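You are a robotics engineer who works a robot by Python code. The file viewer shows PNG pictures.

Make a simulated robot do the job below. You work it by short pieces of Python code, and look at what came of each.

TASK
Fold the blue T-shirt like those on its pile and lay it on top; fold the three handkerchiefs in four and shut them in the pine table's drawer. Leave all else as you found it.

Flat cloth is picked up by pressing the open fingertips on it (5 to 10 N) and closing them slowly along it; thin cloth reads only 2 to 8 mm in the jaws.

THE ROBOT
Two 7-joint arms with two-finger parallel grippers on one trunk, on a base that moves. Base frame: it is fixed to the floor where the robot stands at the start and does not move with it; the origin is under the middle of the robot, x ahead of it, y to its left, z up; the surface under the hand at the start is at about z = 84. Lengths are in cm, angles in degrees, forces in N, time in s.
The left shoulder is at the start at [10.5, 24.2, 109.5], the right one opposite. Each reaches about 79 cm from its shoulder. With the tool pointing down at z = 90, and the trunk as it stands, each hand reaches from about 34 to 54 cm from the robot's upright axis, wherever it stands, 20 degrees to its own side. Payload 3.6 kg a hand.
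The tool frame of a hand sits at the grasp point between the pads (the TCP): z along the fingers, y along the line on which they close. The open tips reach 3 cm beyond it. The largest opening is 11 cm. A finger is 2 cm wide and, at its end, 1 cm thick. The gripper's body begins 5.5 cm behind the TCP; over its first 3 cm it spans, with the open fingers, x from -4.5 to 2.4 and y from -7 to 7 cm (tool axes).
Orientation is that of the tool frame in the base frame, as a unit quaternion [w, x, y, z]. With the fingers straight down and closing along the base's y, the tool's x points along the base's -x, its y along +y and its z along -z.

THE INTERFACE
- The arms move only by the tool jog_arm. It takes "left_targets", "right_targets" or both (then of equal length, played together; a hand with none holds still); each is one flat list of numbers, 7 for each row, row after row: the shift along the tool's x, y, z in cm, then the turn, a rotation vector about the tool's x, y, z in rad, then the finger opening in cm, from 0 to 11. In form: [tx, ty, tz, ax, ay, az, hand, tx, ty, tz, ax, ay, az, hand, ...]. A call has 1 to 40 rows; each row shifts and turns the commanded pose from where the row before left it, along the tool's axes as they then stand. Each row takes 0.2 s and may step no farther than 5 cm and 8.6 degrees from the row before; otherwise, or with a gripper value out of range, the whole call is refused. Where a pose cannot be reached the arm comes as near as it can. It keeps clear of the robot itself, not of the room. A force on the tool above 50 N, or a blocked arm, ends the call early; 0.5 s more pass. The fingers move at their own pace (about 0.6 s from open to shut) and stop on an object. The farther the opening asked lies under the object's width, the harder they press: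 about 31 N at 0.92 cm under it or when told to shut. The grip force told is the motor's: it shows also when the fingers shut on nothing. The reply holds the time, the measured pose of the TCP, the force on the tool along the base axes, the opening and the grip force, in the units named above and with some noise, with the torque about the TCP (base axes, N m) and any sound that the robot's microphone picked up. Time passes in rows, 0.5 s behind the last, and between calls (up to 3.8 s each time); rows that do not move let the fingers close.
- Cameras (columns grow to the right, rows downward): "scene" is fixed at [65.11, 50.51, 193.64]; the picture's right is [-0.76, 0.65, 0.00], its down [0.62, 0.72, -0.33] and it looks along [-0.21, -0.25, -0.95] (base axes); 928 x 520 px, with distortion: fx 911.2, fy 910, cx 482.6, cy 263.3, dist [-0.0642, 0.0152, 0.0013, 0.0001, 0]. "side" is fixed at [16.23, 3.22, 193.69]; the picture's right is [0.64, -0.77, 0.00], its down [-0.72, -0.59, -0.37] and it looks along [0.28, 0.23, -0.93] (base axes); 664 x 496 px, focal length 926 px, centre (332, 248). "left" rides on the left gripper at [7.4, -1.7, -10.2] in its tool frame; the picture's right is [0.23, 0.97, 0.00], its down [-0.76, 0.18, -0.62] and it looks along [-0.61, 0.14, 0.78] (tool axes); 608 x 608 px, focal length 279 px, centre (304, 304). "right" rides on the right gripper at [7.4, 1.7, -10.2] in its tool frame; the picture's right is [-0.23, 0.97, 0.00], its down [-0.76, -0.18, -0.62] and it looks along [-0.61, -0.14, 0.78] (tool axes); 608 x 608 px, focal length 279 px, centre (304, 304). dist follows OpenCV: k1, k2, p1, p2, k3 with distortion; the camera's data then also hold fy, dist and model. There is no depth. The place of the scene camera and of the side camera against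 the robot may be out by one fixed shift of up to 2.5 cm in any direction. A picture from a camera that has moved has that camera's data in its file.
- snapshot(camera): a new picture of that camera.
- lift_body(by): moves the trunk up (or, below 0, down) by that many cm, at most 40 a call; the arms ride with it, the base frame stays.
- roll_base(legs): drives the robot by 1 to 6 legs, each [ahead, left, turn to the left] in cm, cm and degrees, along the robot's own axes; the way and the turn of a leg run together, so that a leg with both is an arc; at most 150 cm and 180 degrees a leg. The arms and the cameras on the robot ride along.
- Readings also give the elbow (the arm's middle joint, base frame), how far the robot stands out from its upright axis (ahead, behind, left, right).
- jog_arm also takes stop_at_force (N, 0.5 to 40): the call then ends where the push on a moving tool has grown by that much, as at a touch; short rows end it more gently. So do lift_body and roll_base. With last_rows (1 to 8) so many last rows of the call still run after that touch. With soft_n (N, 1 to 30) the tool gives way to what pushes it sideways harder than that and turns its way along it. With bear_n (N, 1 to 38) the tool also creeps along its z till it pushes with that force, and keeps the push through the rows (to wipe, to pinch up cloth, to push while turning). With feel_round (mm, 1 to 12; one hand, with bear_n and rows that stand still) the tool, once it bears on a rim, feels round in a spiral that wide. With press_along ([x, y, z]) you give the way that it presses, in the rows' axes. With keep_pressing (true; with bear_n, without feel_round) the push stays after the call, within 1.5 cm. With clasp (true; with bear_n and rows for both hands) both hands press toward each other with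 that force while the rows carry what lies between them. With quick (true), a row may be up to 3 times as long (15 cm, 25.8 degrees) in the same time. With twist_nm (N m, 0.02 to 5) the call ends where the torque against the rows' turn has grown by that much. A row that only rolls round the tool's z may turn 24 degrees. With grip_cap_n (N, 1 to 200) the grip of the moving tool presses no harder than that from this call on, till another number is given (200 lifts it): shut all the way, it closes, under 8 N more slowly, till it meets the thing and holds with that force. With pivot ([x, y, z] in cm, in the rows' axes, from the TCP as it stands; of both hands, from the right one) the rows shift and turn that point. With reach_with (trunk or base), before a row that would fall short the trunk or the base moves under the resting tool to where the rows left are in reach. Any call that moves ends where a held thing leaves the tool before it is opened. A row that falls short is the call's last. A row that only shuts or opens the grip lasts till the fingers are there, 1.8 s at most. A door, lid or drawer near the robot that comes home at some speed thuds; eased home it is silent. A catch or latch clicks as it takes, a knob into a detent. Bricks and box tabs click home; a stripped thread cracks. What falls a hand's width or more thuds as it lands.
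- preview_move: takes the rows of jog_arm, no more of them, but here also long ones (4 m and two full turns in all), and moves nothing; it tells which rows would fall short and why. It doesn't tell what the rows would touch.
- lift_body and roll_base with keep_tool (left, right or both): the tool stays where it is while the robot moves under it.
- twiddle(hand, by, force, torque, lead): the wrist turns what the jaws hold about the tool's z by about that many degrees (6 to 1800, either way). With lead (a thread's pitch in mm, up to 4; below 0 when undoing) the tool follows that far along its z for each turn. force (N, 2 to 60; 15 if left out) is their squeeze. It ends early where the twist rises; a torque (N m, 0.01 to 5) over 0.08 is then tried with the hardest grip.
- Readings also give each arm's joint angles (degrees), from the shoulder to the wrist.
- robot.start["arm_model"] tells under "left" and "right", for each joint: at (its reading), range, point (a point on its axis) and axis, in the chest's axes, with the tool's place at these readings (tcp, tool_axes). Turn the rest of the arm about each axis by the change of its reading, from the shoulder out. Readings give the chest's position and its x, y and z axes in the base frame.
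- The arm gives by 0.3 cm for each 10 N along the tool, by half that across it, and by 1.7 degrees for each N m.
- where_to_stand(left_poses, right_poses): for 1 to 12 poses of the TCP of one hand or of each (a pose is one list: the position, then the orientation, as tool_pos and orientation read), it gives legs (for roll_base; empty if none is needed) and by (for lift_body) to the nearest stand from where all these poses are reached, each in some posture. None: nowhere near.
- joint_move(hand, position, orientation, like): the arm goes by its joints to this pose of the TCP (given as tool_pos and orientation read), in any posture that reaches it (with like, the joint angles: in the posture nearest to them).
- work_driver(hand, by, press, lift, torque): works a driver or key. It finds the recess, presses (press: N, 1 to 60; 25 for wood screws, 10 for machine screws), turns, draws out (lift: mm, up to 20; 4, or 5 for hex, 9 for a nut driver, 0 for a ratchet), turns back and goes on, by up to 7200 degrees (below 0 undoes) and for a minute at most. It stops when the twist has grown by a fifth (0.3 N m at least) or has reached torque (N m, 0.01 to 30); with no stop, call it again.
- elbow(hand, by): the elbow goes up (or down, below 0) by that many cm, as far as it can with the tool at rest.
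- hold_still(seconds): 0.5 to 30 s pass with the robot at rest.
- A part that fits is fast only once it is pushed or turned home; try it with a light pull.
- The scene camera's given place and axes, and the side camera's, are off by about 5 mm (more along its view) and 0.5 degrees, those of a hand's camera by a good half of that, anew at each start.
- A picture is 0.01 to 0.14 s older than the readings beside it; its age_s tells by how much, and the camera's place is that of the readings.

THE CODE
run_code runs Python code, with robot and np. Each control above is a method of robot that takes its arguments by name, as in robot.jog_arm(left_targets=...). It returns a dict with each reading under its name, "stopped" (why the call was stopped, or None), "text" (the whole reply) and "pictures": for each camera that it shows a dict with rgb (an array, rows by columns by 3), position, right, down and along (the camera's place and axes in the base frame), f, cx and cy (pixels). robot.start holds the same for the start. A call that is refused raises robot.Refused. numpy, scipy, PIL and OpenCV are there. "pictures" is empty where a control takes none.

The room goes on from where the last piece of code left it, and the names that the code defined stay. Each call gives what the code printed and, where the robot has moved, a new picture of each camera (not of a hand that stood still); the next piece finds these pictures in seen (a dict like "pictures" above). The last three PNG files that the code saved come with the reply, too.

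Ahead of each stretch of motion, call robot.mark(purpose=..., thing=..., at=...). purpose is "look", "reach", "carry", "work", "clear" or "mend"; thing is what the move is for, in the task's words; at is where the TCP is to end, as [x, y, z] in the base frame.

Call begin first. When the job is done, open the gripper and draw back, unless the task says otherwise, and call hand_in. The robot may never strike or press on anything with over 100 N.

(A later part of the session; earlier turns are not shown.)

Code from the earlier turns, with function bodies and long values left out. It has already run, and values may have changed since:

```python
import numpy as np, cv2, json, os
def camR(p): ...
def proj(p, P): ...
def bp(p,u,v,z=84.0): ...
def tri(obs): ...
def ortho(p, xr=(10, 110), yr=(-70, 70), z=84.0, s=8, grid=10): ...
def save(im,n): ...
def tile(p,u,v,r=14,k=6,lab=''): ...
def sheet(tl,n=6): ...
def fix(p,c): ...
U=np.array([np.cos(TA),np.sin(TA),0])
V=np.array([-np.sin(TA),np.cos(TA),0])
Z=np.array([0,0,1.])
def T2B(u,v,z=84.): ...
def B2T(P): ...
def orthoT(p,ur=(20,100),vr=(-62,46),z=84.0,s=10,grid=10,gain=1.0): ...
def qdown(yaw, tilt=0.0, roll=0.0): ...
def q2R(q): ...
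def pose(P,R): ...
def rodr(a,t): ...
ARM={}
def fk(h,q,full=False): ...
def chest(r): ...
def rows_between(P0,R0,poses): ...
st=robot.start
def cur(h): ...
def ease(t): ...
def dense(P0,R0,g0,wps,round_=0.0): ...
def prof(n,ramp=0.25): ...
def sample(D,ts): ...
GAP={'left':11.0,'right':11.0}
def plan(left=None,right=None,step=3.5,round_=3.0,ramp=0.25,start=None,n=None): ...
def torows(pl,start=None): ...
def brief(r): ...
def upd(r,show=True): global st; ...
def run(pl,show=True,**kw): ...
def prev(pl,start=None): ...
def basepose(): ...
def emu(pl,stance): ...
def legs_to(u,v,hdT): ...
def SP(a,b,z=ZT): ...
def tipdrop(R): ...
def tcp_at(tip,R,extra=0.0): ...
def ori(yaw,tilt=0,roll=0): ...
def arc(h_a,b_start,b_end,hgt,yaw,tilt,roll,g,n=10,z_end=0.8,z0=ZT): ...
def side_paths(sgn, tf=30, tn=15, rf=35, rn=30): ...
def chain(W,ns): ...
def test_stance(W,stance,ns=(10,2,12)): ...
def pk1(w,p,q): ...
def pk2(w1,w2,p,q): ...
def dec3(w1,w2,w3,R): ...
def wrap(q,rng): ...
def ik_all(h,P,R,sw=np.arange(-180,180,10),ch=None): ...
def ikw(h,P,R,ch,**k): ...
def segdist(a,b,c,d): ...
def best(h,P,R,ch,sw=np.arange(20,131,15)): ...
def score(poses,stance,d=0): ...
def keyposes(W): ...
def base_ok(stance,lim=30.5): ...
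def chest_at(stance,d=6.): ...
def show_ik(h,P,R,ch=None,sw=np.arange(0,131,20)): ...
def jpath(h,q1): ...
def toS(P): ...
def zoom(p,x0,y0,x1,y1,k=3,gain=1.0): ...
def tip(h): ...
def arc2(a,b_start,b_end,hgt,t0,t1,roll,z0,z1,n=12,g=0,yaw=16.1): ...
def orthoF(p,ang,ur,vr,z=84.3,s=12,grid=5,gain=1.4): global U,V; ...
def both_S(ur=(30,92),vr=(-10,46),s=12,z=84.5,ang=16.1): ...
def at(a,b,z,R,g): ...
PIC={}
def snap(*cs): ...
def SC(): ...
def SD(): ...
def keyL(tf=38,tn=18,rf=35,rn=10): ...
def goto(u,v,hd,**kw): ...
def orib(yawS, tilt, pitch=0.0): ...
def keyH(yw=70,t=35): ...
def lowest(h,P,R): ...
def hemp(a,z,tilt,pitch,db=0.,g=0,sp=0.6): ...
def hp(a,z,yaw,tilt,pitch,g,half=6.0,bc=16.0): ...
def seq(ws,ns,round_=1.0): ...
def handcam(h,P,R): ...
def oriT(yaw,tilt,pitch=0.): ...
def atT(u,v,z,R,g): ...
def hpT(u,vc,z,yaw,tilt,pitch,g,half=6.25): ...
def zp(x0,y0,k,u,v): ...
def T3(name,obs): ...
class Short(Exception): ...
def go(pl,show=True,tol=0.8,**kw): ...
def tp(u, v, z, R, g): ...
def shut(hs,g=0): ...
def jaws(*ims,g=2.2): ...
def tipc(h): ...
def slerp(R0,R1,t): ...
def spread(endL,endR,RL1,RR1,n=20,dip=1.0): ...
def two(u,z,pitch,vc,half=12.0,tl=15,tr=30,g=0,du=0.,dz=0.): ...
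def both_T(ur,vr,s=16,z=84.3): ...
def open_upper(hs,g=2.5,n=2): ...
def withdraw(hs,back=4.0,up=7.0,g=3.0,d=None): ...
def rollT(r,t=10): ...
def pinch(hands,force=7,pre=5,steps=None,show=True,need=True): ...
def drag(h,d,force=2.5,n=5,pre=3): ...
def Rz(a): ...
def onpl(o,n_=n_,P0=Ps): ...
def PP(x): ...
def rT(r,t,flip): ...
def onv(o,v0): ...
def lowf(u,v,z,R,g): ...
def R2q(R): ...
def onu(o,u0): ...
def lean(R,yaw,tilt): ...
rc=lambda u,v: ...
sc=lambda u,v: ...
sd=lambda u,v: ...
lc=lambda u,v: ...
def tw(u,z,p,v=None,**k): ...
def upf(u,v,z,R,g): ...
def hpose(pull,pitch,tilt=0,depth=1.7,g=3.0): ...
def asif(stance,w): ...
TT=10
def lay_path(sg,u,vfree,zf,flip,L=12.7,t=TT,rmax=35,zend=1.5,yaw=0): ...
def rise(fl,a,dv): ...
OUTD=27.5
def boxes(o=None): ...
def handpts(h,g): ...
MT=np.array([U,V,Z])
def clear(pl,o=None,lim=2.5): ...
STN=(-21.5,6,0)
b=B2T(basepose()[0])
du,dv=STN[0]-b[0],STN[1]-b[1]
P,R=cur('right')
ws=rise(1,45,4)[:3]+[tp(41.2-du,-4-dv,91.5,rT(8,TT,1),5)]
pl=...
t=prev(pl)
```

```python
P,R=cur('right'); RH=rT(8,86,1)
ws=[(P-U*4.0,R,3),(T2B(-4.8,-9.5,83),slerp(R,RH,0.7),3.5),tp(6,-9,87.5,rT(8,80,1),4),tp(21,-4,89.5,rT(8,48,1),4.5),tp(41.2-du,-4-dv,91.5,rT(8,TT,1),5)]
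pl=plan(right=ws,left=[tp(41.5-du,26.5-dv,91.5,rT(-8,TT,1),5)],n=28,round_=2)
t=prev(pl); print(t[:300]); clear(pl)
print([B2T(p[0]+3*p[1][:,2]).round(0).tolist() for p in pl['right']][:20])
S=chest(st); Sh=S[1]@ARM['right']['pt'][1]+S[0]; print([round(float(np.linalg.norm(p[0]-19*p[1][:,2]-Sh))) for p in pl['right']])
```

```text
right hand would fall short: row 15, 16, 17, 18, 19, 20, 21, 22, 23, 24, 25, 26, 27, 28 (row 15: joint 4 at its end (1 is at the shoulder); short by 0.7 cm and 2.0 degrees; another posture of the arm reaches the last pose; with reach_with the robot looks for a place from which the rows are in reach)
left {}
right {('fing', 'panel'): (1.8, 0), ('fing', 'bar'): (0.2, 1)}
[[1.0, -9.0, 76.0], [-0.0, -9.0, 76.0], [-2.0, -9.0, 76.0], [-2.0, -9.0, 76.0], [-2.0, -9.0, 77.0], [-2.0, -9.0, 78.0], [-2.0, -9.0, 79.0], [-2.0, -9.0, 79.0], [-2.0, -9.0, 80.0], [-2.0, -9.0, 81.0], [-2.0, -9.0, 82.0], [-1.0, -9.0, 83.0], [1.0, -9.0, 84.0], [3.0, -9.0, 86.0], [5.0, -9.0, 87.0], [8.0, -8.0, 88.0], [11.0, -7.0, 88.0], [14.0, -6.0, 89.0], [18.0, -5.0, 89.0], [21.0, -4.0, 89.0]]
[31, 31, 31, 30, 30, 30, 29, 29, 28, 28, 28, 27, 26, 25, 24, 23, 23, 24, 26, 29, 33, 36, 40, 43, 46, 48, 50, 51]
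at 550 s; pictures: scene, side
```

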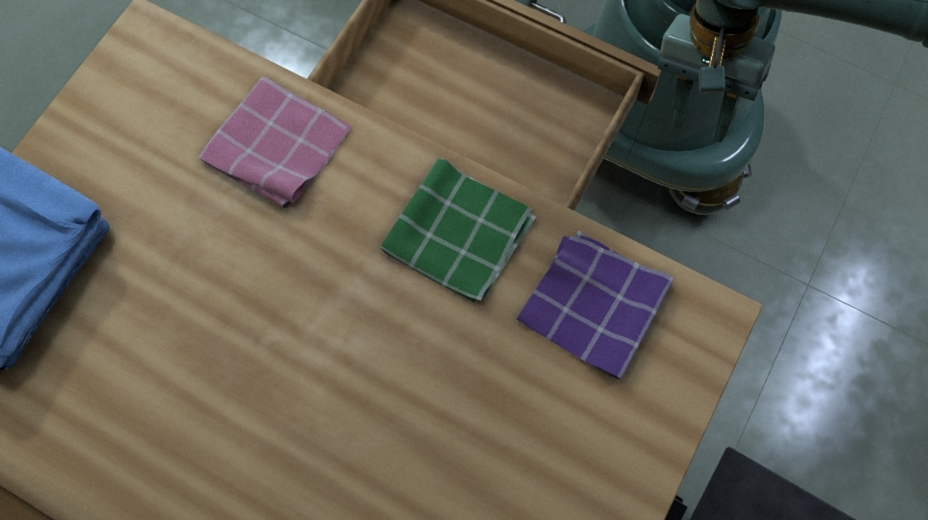

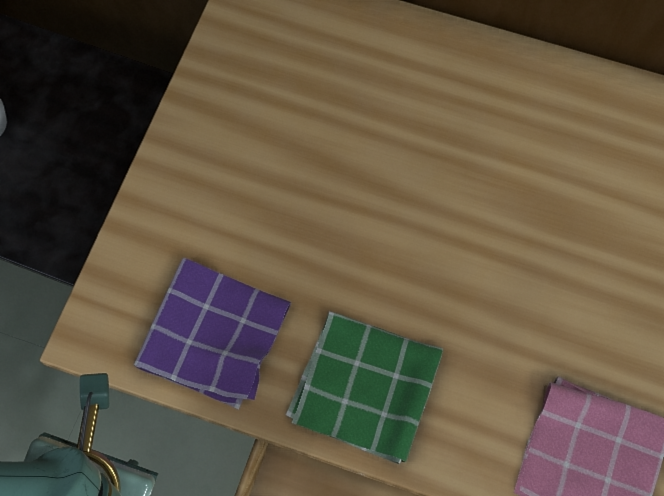

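```python
good=None
for yw,vv in [(15,-10),(25,-11),(30,-14)]:
    RH=Rz(yw)@rT(8,92,1)
    ws=[(P-U*4.0,R,3),(T2B(-4.8,-10,83),slerp(R,RH,0.7),3.5),tp(6,vv,87.5,RH,4),tp(14,vv+2,88.5,Rz(yw)@rT(8,80,1),4.2),tp(24,-3,90,Rz(yw*0.6)@rT(8,48,1),4.5),tp(41.2-du,-4-dv,91.5,rT(8,TT,1),5)]
    pl=plan(right=ws,left=[tp(41.5-du,26.5-dv,91.5,rT(-8,TT,1),5)],n=28,round_=2)
    t=prev(pl); print(yw,t[:200]); clear(pl); print(min(round(float(np.linalg.norm(p[0]-19*p[1][:,2]-Sh))) for p in pl['right']))
    if t.startswith('every'): good=pl; break
if good:
    robot.mark(purpose='reach',thing='green handkerchief',at=[float(x) for x in tp(41.2,-4,84.6,rT(8,TT,1),5)[0]])
    go(good); snap('scene','side','left','right')
```

```text
15 right hand would fall short: row 18, 19, 20, 21, 22, 23, 24, 25, 26, 27, 28 (row 18: the arm would meet the robot's body; short by 2.9 cm and 8.0 degrees; another posture of the arm reaches the last p
left {}
right {('fing', 'panel'): (1.9, 0), ('fing', 'bar'): (0.3, 1), ('body', 'panel'): (2.5, 15)}
27
25 right hand would fall short: row 19, 20, 21, 22, 23, 24, 25, 26, 27, 28 (row 19: joint 5 at its end (1 is at the shoulder); short by 3.3 cm and 8.0 degrees; another posture of the arm reaches the last
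left {}
right {('fing', 'panel'): (1.9, 0), ('fing', 'bar'): (0.3, 0), ('body', 'panel'): (1.6, 14)}
28
30 right hand would fall short: row 19, 20, 21, 22, 23 (row 19: joint 5 at its end (1 is at the shoulder); short by 1.1 cm and 2.0 degrees; another posture of the arm reaches the last pose; with reach_wi
left {}
right {('fing', 'panel'): (1.9, 0), ('fing', 'bar'): (0.3, 0), ('body', 'panel'): (1.2, 14)}
29
at 550 s; pictures: scene, side
```

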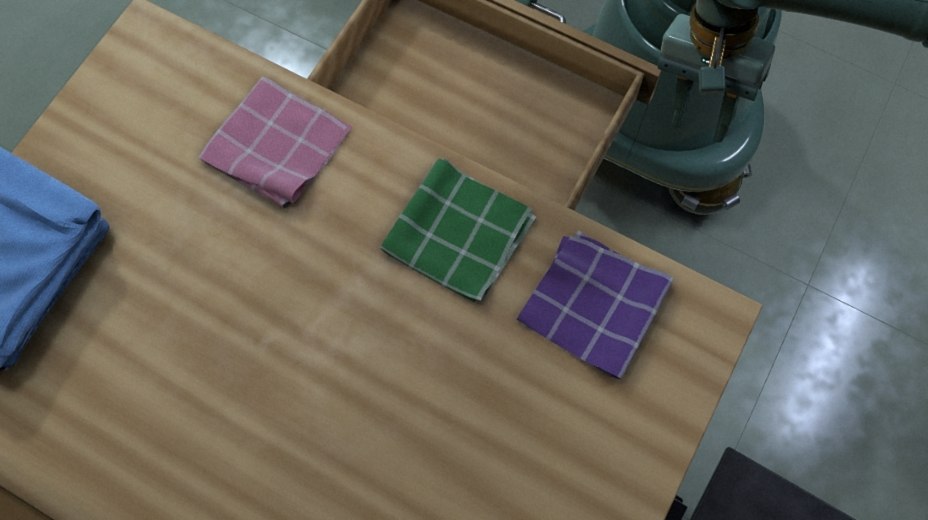

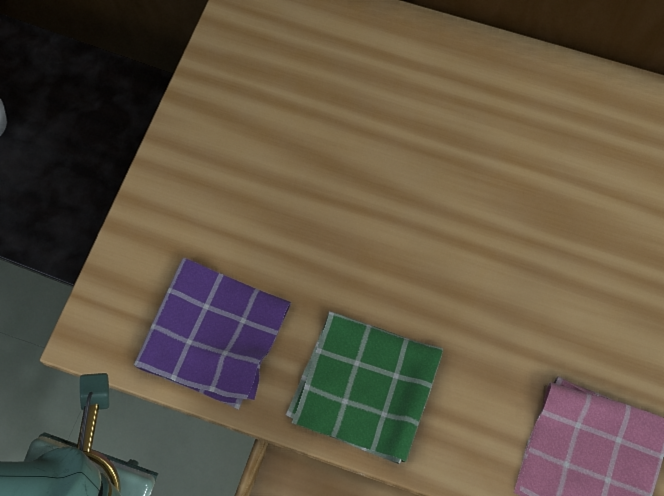

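```python
import itertools
def minclear(ws,h,o=None,skip=()):
    m=99
    for (P_,R_h,g) in ws:
        X=(P_+np.vstack(list(handpts(h,g).values()))@R_h.T)@MT.T
        for bn,(lo,hi) in boxes(o).items():
            if bn in skip: continue
            d=np.maximum(np.array(lo)-X,X-np.array(hi)); m=min(m,np.where((d>0).any(1),np.linalg.norm(np.maximum(d,0),axis=1),d.max(1)).min())
    return round(float(m),1)
cands=[]
for fl,yw,vv,rl in itertools.product((0,1),(20,35),(-14,-20),(0,40)):
    RH=oriT(90,yw,90)@rodr(np.array([0,0,1.]),np.radians(-rl))
    RG=rT(8,TT,fl); R3=oriT(90,yw,75)@rodr(np.array([0,0,1.]),np.radians(-rl*0.7))
    R4=oriT(90+(25 if fl else -25),yw*0.6,35)
    ws=[(P-U*4.0,R,3),(T2B(-4.8,(vv-9)/2,84),slerp(R,RH,0.7),3.5),tp(6,vv,90,RH,4),tp(16,vv+3,90.5,R3,4.2),tp(25,-5,91,R4,4.5),tp(41.2-du,-4-dv,91.5,RG,5)]
    pl=plan(right=ws,n=30,round_=2.5); t=prev(pl); mc=minclear(pl['right'][4:],'right')
    print(fl,yw,vv,rl,mc,t[:150]); 
    if t.startswith('every'): cands.append((fl,yw,vv,rl,mc,ws))
```

```text
0 20 -14 0 2.9 every row is in reach
0 20 -14 40 2.4 every row is in reach
0 20 -20 0 2.7 every row is in reach
0 20 -20 40 2.3 every row is in reach
0 35 -14 0 2.6 every row is in reach
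0 35 -14 40 1.9 every row is in reach
0 35 -20 0 2.6 every row is in reach
0 35 -20 40 1.8 every row is in reach
1 20 -14 0 2.6 every row is in reach
1 20 -14 40 2.4 every row is in reach
1 20 -20 0 2.6 every row is in reach
1 20 -20 40 2.4 every row is in reach
1 35 -14 0 2.5 every row is in reach
1 35 -14 40 2.1 every row is in reach
1 35 -20 0 2.5 every row is in reach
1 35 -20 40 2.1 every row is in reach
at 550 s; pictures: scene, side
```

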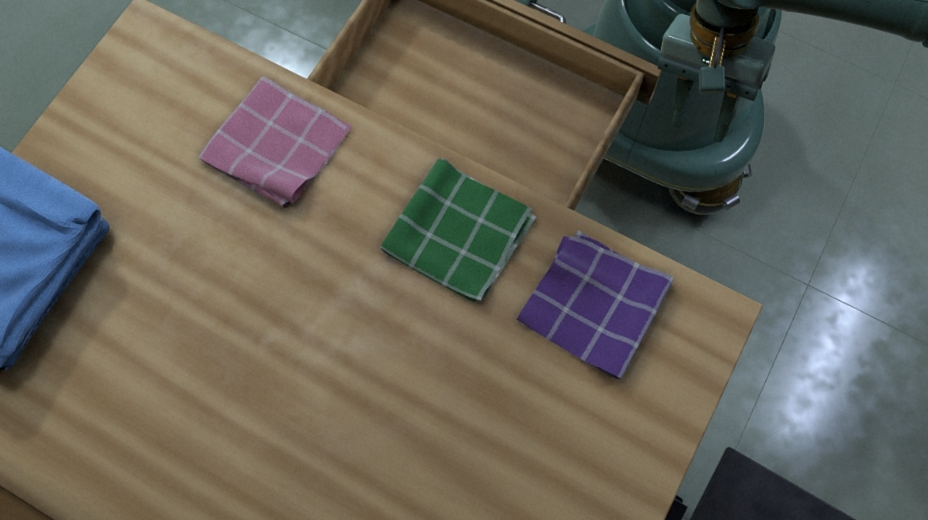

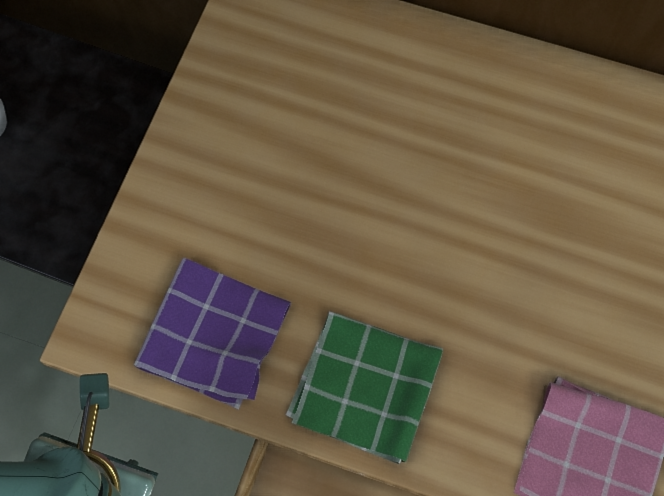

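```python
ws=cands[0][5]
pl=plan(right=ws,left=[tp(41.5-du,26.5-dv,91.5,rT(-8,TT,1),5)],n=30,round_=2.5)
robot.mark(purpose='reach',thing='green handkerchief',at=[float(x) for x in tp(41.2,-4,84.6,rT(8,TT,0),5)[0]])
r=go(pl)
if r['stopped']: raise Short('stopped')
r=goto(*STN); print(brief(r)); print(r['text'][-600:]); snap('scene','side','left','right')
```

```text
stopped=None t=556.5
 l T[30.33 32.95 94.45] F[-0.8, -0.4, -0.7] gap 4.82 grip 0.2 elbT [  4.  53. 112.] q [98, 36, -86, 78, -122, 94, 14]
 r T[30.    1.68 94.49] F[0.0, 0.1, -0.3] gap 4.97 grip 0.1 elbT [  5. -16. 100.] q [72, 10, -37, 76, 96, -138, 92]
base [-21.3   6.3   0. ] -0.1 None
stopped=None t=558.9
 l T[41.25 26.93 94.46] F[-0.9, 0.0, -0.6] gap 4.82 grip 0.2 elbT [ 15.  46. 112.] q [98, 37, -86, 78, -122, 94, 14]
 r T[40.77 -4.39 94.52] F[-0.1, -0.2, -0.3] gap 4.97 grip 0.1 elbT [ 16. -22. 100.] q [72, 10, -37, 76, 96, -138, 92]
left_elbow: [-2.91, 48.6, 112.39]
right_tool_pos: [39.67, 10.37, 94.52]
right_orientation: [0.073, -0.172, 0.979, 0.083]
right_contact_force: [-0.1, -0.2, -0.3]
right_ft_torque: [0.04, -0.02, -0.01]
right_finger_gap: 4.97
right_grip_force: 0.1
right_joint angles: [71.6, 9.8, -37.3, 76.2, 95.6, -137.7, 91.8]
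right_elbow: [22.59, -14.57, 100.32]
trunk travel left (down, up): [-25.3, 51.0]
robot x, y, heading: [-22.1, -1.68, 20.7]
stands out: [70.0, 28.0, 47.0, 35.0]
chest position: [-15.36, 0.74, 113.94]
chest axes: [[0.9172, 0.3482, -0.1935], [-0.355, 0.9348, -0.0006], [0.1807, 0.0693, 0.9811]]
at 559 s; pictures: scene, right, left, side
```

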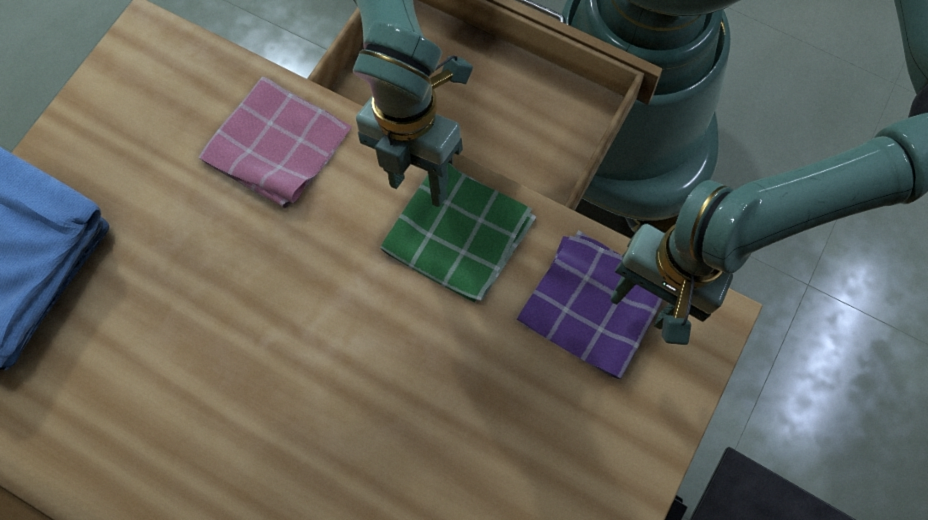

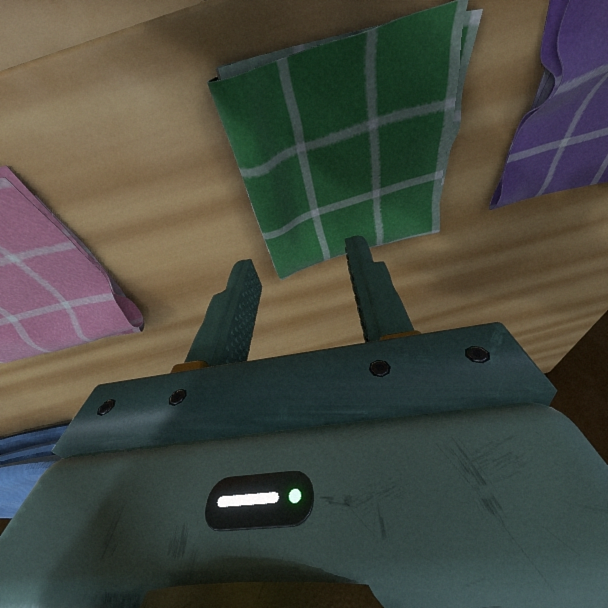

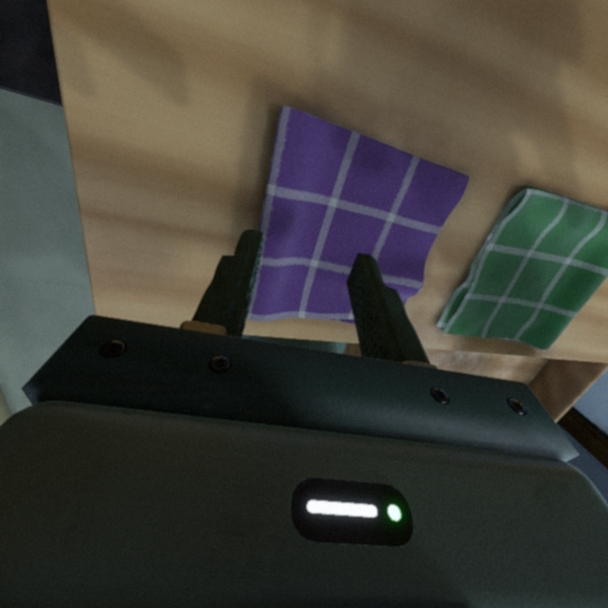

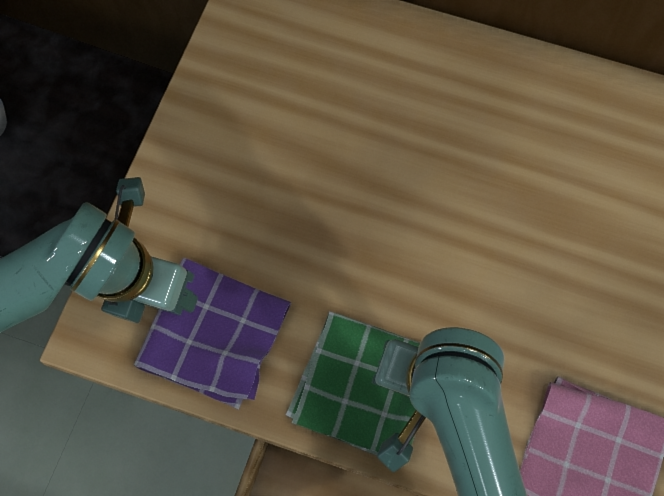

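```python
p=PIC['right']
for px in [(209,82),(241,174),(262,237),(280,278)]: print('green',[B2T(bp(p,*px,z)).round(1).tolist() for z in (84.6,85.2)])
p=PIC['left']
for px in [(284,106),(266,188),(259,260),(248,318)]: print('purple',[B2T(bp(p,*px,z)).round(1).tolist() for z in (84.8,85.4)])
T3('g near corner',[(PIC['right'],209,82),(PIC['left'],548,349)]); T3('g cross',[(PIC['right'],301,147),(PIC['left'],536,301)]); T3('g cross2',[(PIC['right'],373,124),(PIC['left'],495,299)])
RG=rT(8,TT,0); G=tp(41.2,-4,84.6,RG,5)
ws=[G,tp(40.5,-1,92,RG,0),tp(38,3,101,RG,0),tp(25,6.5,101,RG,0)]+lay_path(1,19.5,7.4,74.3,0)
pl=plan(right=ws,n=36,round_=1); print(prev(pl)); clear(pl)
save(np.hstack([orthoT(PIC['right'],(30,54),(-12,14),85,20,5,1.8),orthoT(PIC['left'],(30,54),(10,36),85,20,5,1.8)]),'o1.png')
```

```text
green [[33.9, -6.1, 84.6], [33.8, -6.1, 85.2]]
green [[38.7, -6.4, 84.6], [38.5, -6.3, 85.2]]
green [[43.6, -6.7, 84.6], [43.2, -6.6, 85.2]]
green [[48.1, -6.6, 84.6], [47.6, -6.5, 85.2]]
purple [[48.9, 28.3, 84.8], [48.9, 28.4, 85.4]]
purple [[44.1, 28.7, 84.8], [44.2, 28.7, 85.4]]
purple [[38.9, 28.4, 84.8], [39.1, 28.4, 85.4]]
purple [[33.4, 28.5, 84.8], [33.8, 28.6, 85.4]]
g near corner [33.6 -5.9 85.7] [0.15 0.15]
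g cross [38.5 -2.1 83.9] [0.04 0.04]
g cross2 [38.2  2.9 83.7] [0.38 0.38]
every row is in reach
right {('fing', 'slab'): (0.5, 5), ('fing', 'floor'): (1.4, 35)}
at 559 s; pictures: scene, side, o1.png
```

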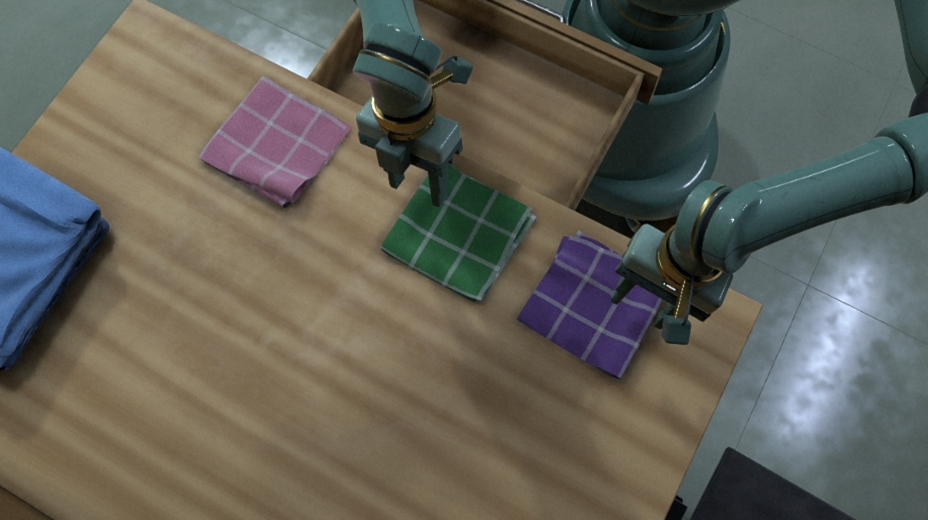

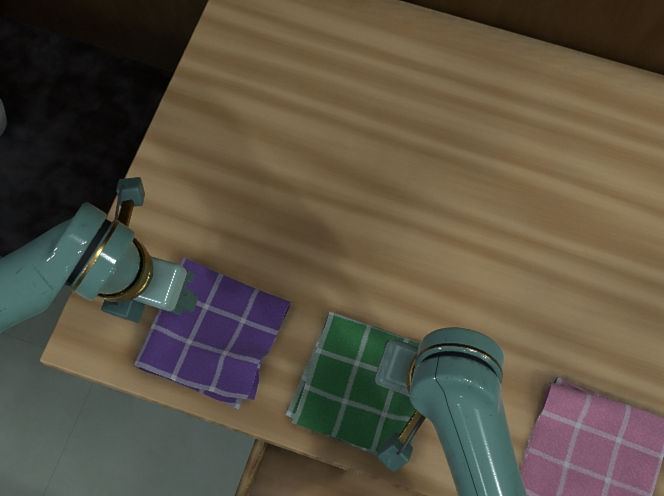

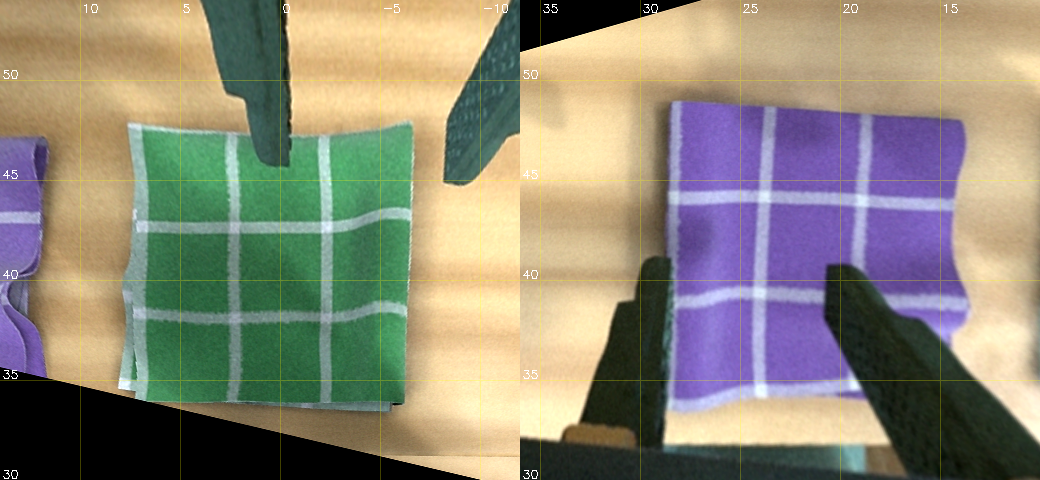

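```python
G=tp(40.9,-4.6,85.0,RG,5)
robot.mark(purpose='reach',thing='green handkerchief',at=[float(x) for x in G[0]])
go(plan(right=[G],n=5),show=False)
r=pinch(['right'],force=7,pre=4,need=False); snap('scene','side','right')
save(zoom(PIC['right'],150,80,480,380,3,2.2),'o1.png')
```

```text
stopped=None t=564.6
 l T[41.21 26.86 94.49] F[-0.8, -0.2, -0.6] gap 4.82 grip 0.1 elbT [ 15.  46. 112.] q [98, 37, -86, 78, -122, 94, 14]
 r T[40.38 -5.14 86.89] F[0.2, -2.1, 6.0] gap 0.99 grip 30.8 elbT [ 14. -22.  96.] q [63, 11, -38, 76, 82, -125, 80]
at 565 s; pictures: scene, right, side, o1.png
```

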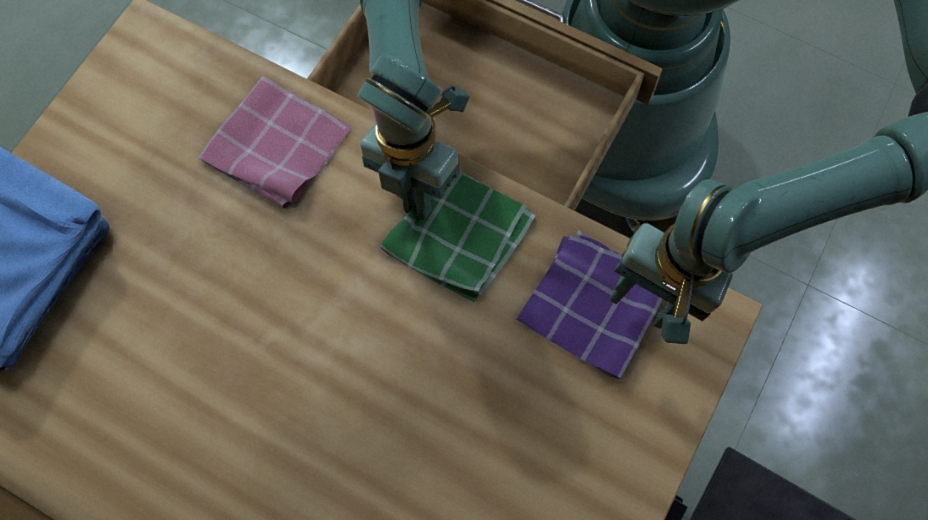

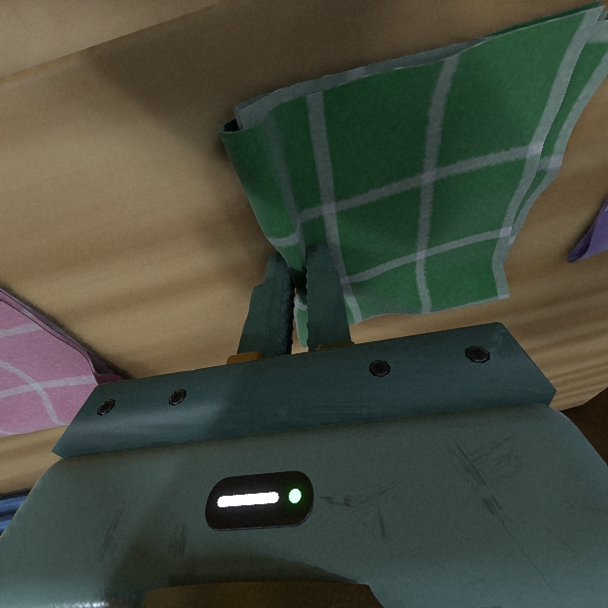

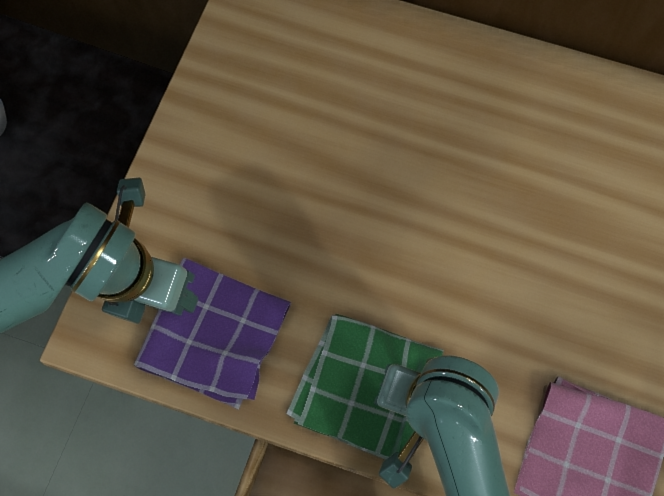

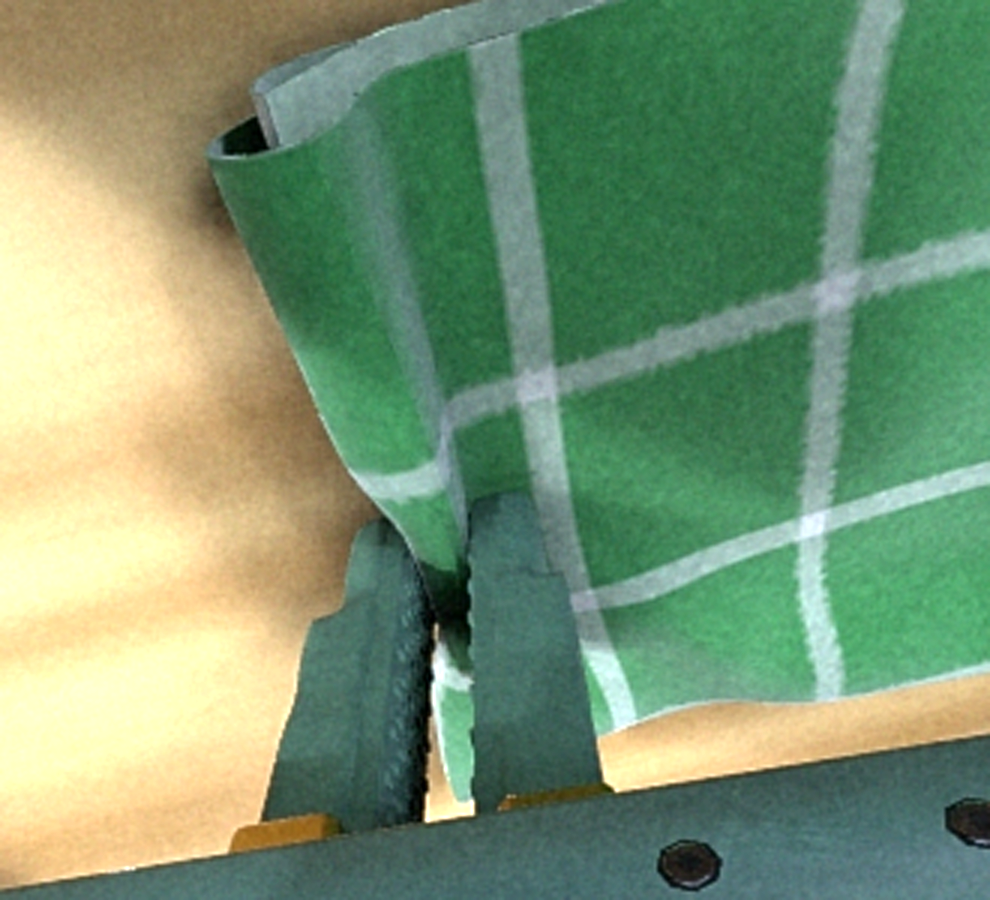

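```python
robot.mark(purpose='carry',thing='green handkerchief',at=[float(x) for x in lay_path(1,19.5,7.4,74.3,0)[-1][0]])
RG=rT(8,TT,0)
pl=plan(right=[tp(40.8,-3,90,RG,0),tp(40,2,99.5,RG,0),tp(32,5,101,RG,0),tp(21,6.5,98,rT(5,TT,0),0),tp(19.8,6.5,92.5,rT(5,TT,0),0)],n=20,round_=3)
r=go(pl); snap('scene','side','right','left')
save(np.hstack([zoom(PIC['right'],130,60,500,400,2,2.4),zoom(SC(),470,0,680,193,680/193,2.0)[:680]]),'o1.png')
```

```text
stopped=None t=569.1
 l T[41.26 26.87 94.45] F[-0.7, -0.1, -0.6] gap 4.82 grip 0.0 elbT [ 15.  46. 113.] q [98, 37, -86, 78, -122, 94, 14]
 r T[19.26  6.21 95.31] F[0.0, 0.0, -0.4] gap 0.98 grip 30.5 elbT [ 18. -23. 105.] q [84, 14, -73, 118, 118, -132, 145]
at 571 s; pictures: scene, right, side, o1.png
```

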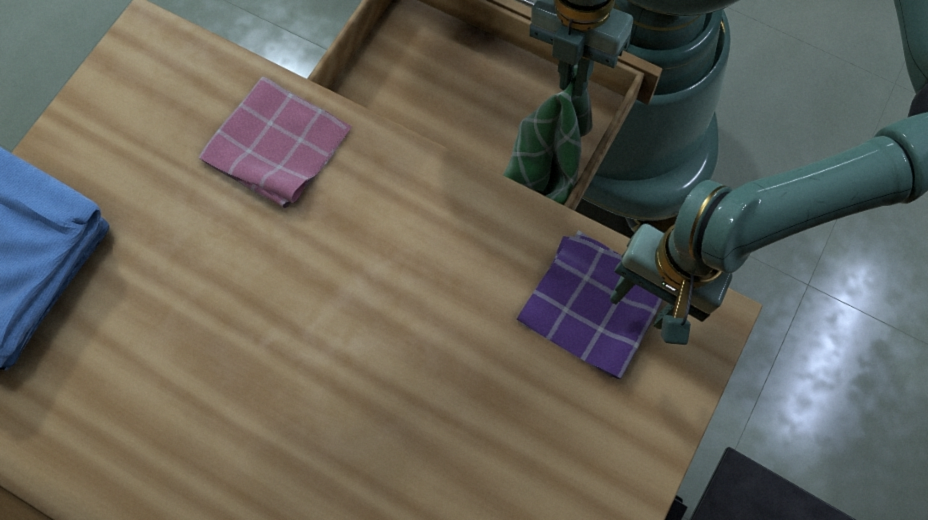

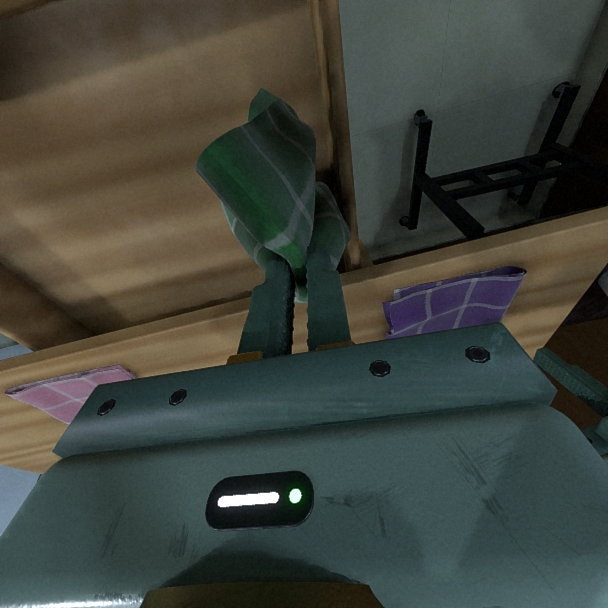

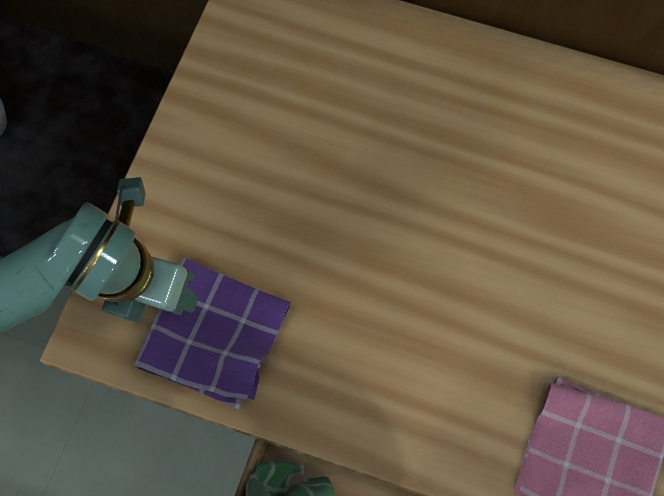

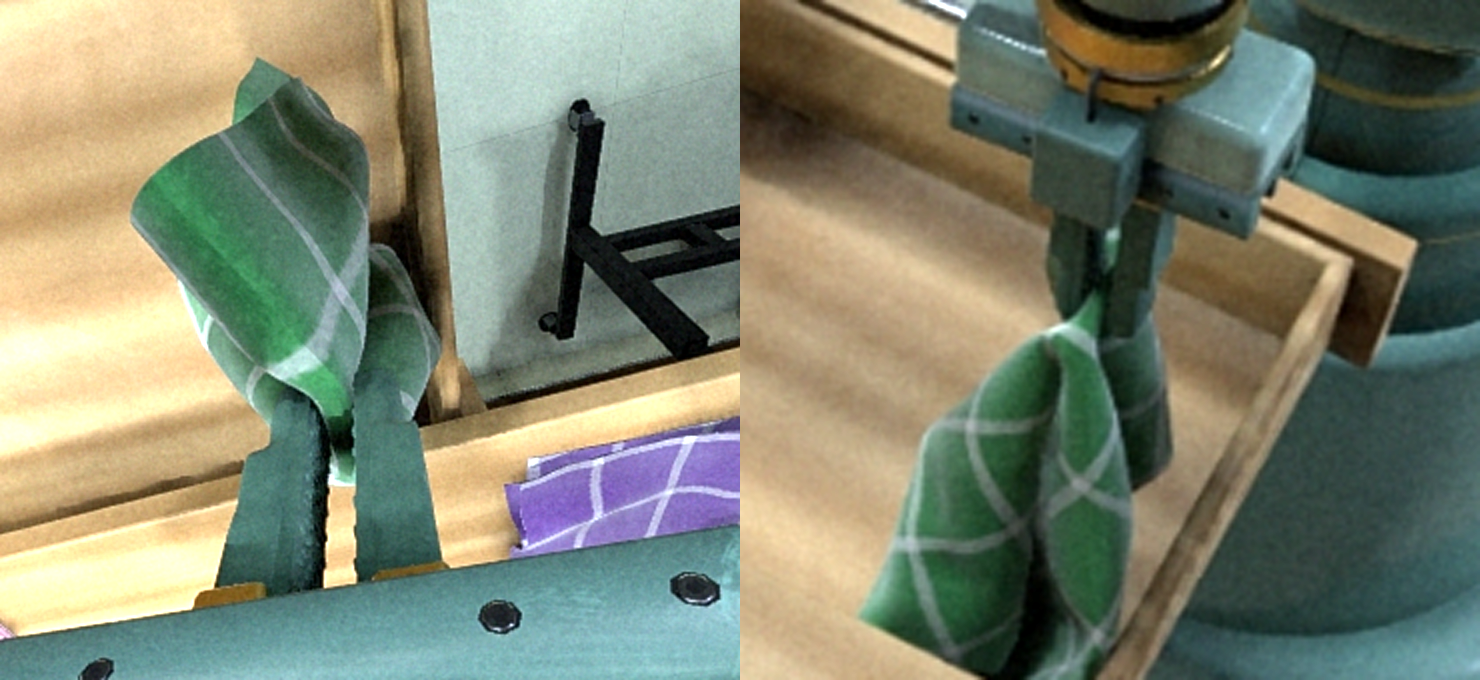

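```python
snap('scene','side','left','right')
save(zoom(SC(),490,60,620,215,7,2.6),'o1.png'); save(zoom(SD(),235,440,355,496,9,2.4),'o2.png'); save(zoom(PIC['right'],180,75,370,315,4.5,2.8),'o3.png')
print(B2T(tipc('right')), proj(PIC['left'],T2B(20,6.5,86)))
for z in (92,89,86,83,80,78): print(z,proj(SC(),T2B(20,6.5,z)).round(0),proj(SC(),T2B(27,6.5,z)).round(0))
```

```text
[19.7633632   6.49185805 92.36513095] [410.70027771 428.23451352]
92 [572.  88.] [547. 132.]
89 [570. 100.] [545. 143.]
86 [568. 111.] [544. 153.]
83 [566. 122.] [543. 163.]
80 [564. 132.] [541. 172.]
78 [563. 138.] [540. 178.]
at 571 s; pictures: o1.png, o2.png, o3.png
```

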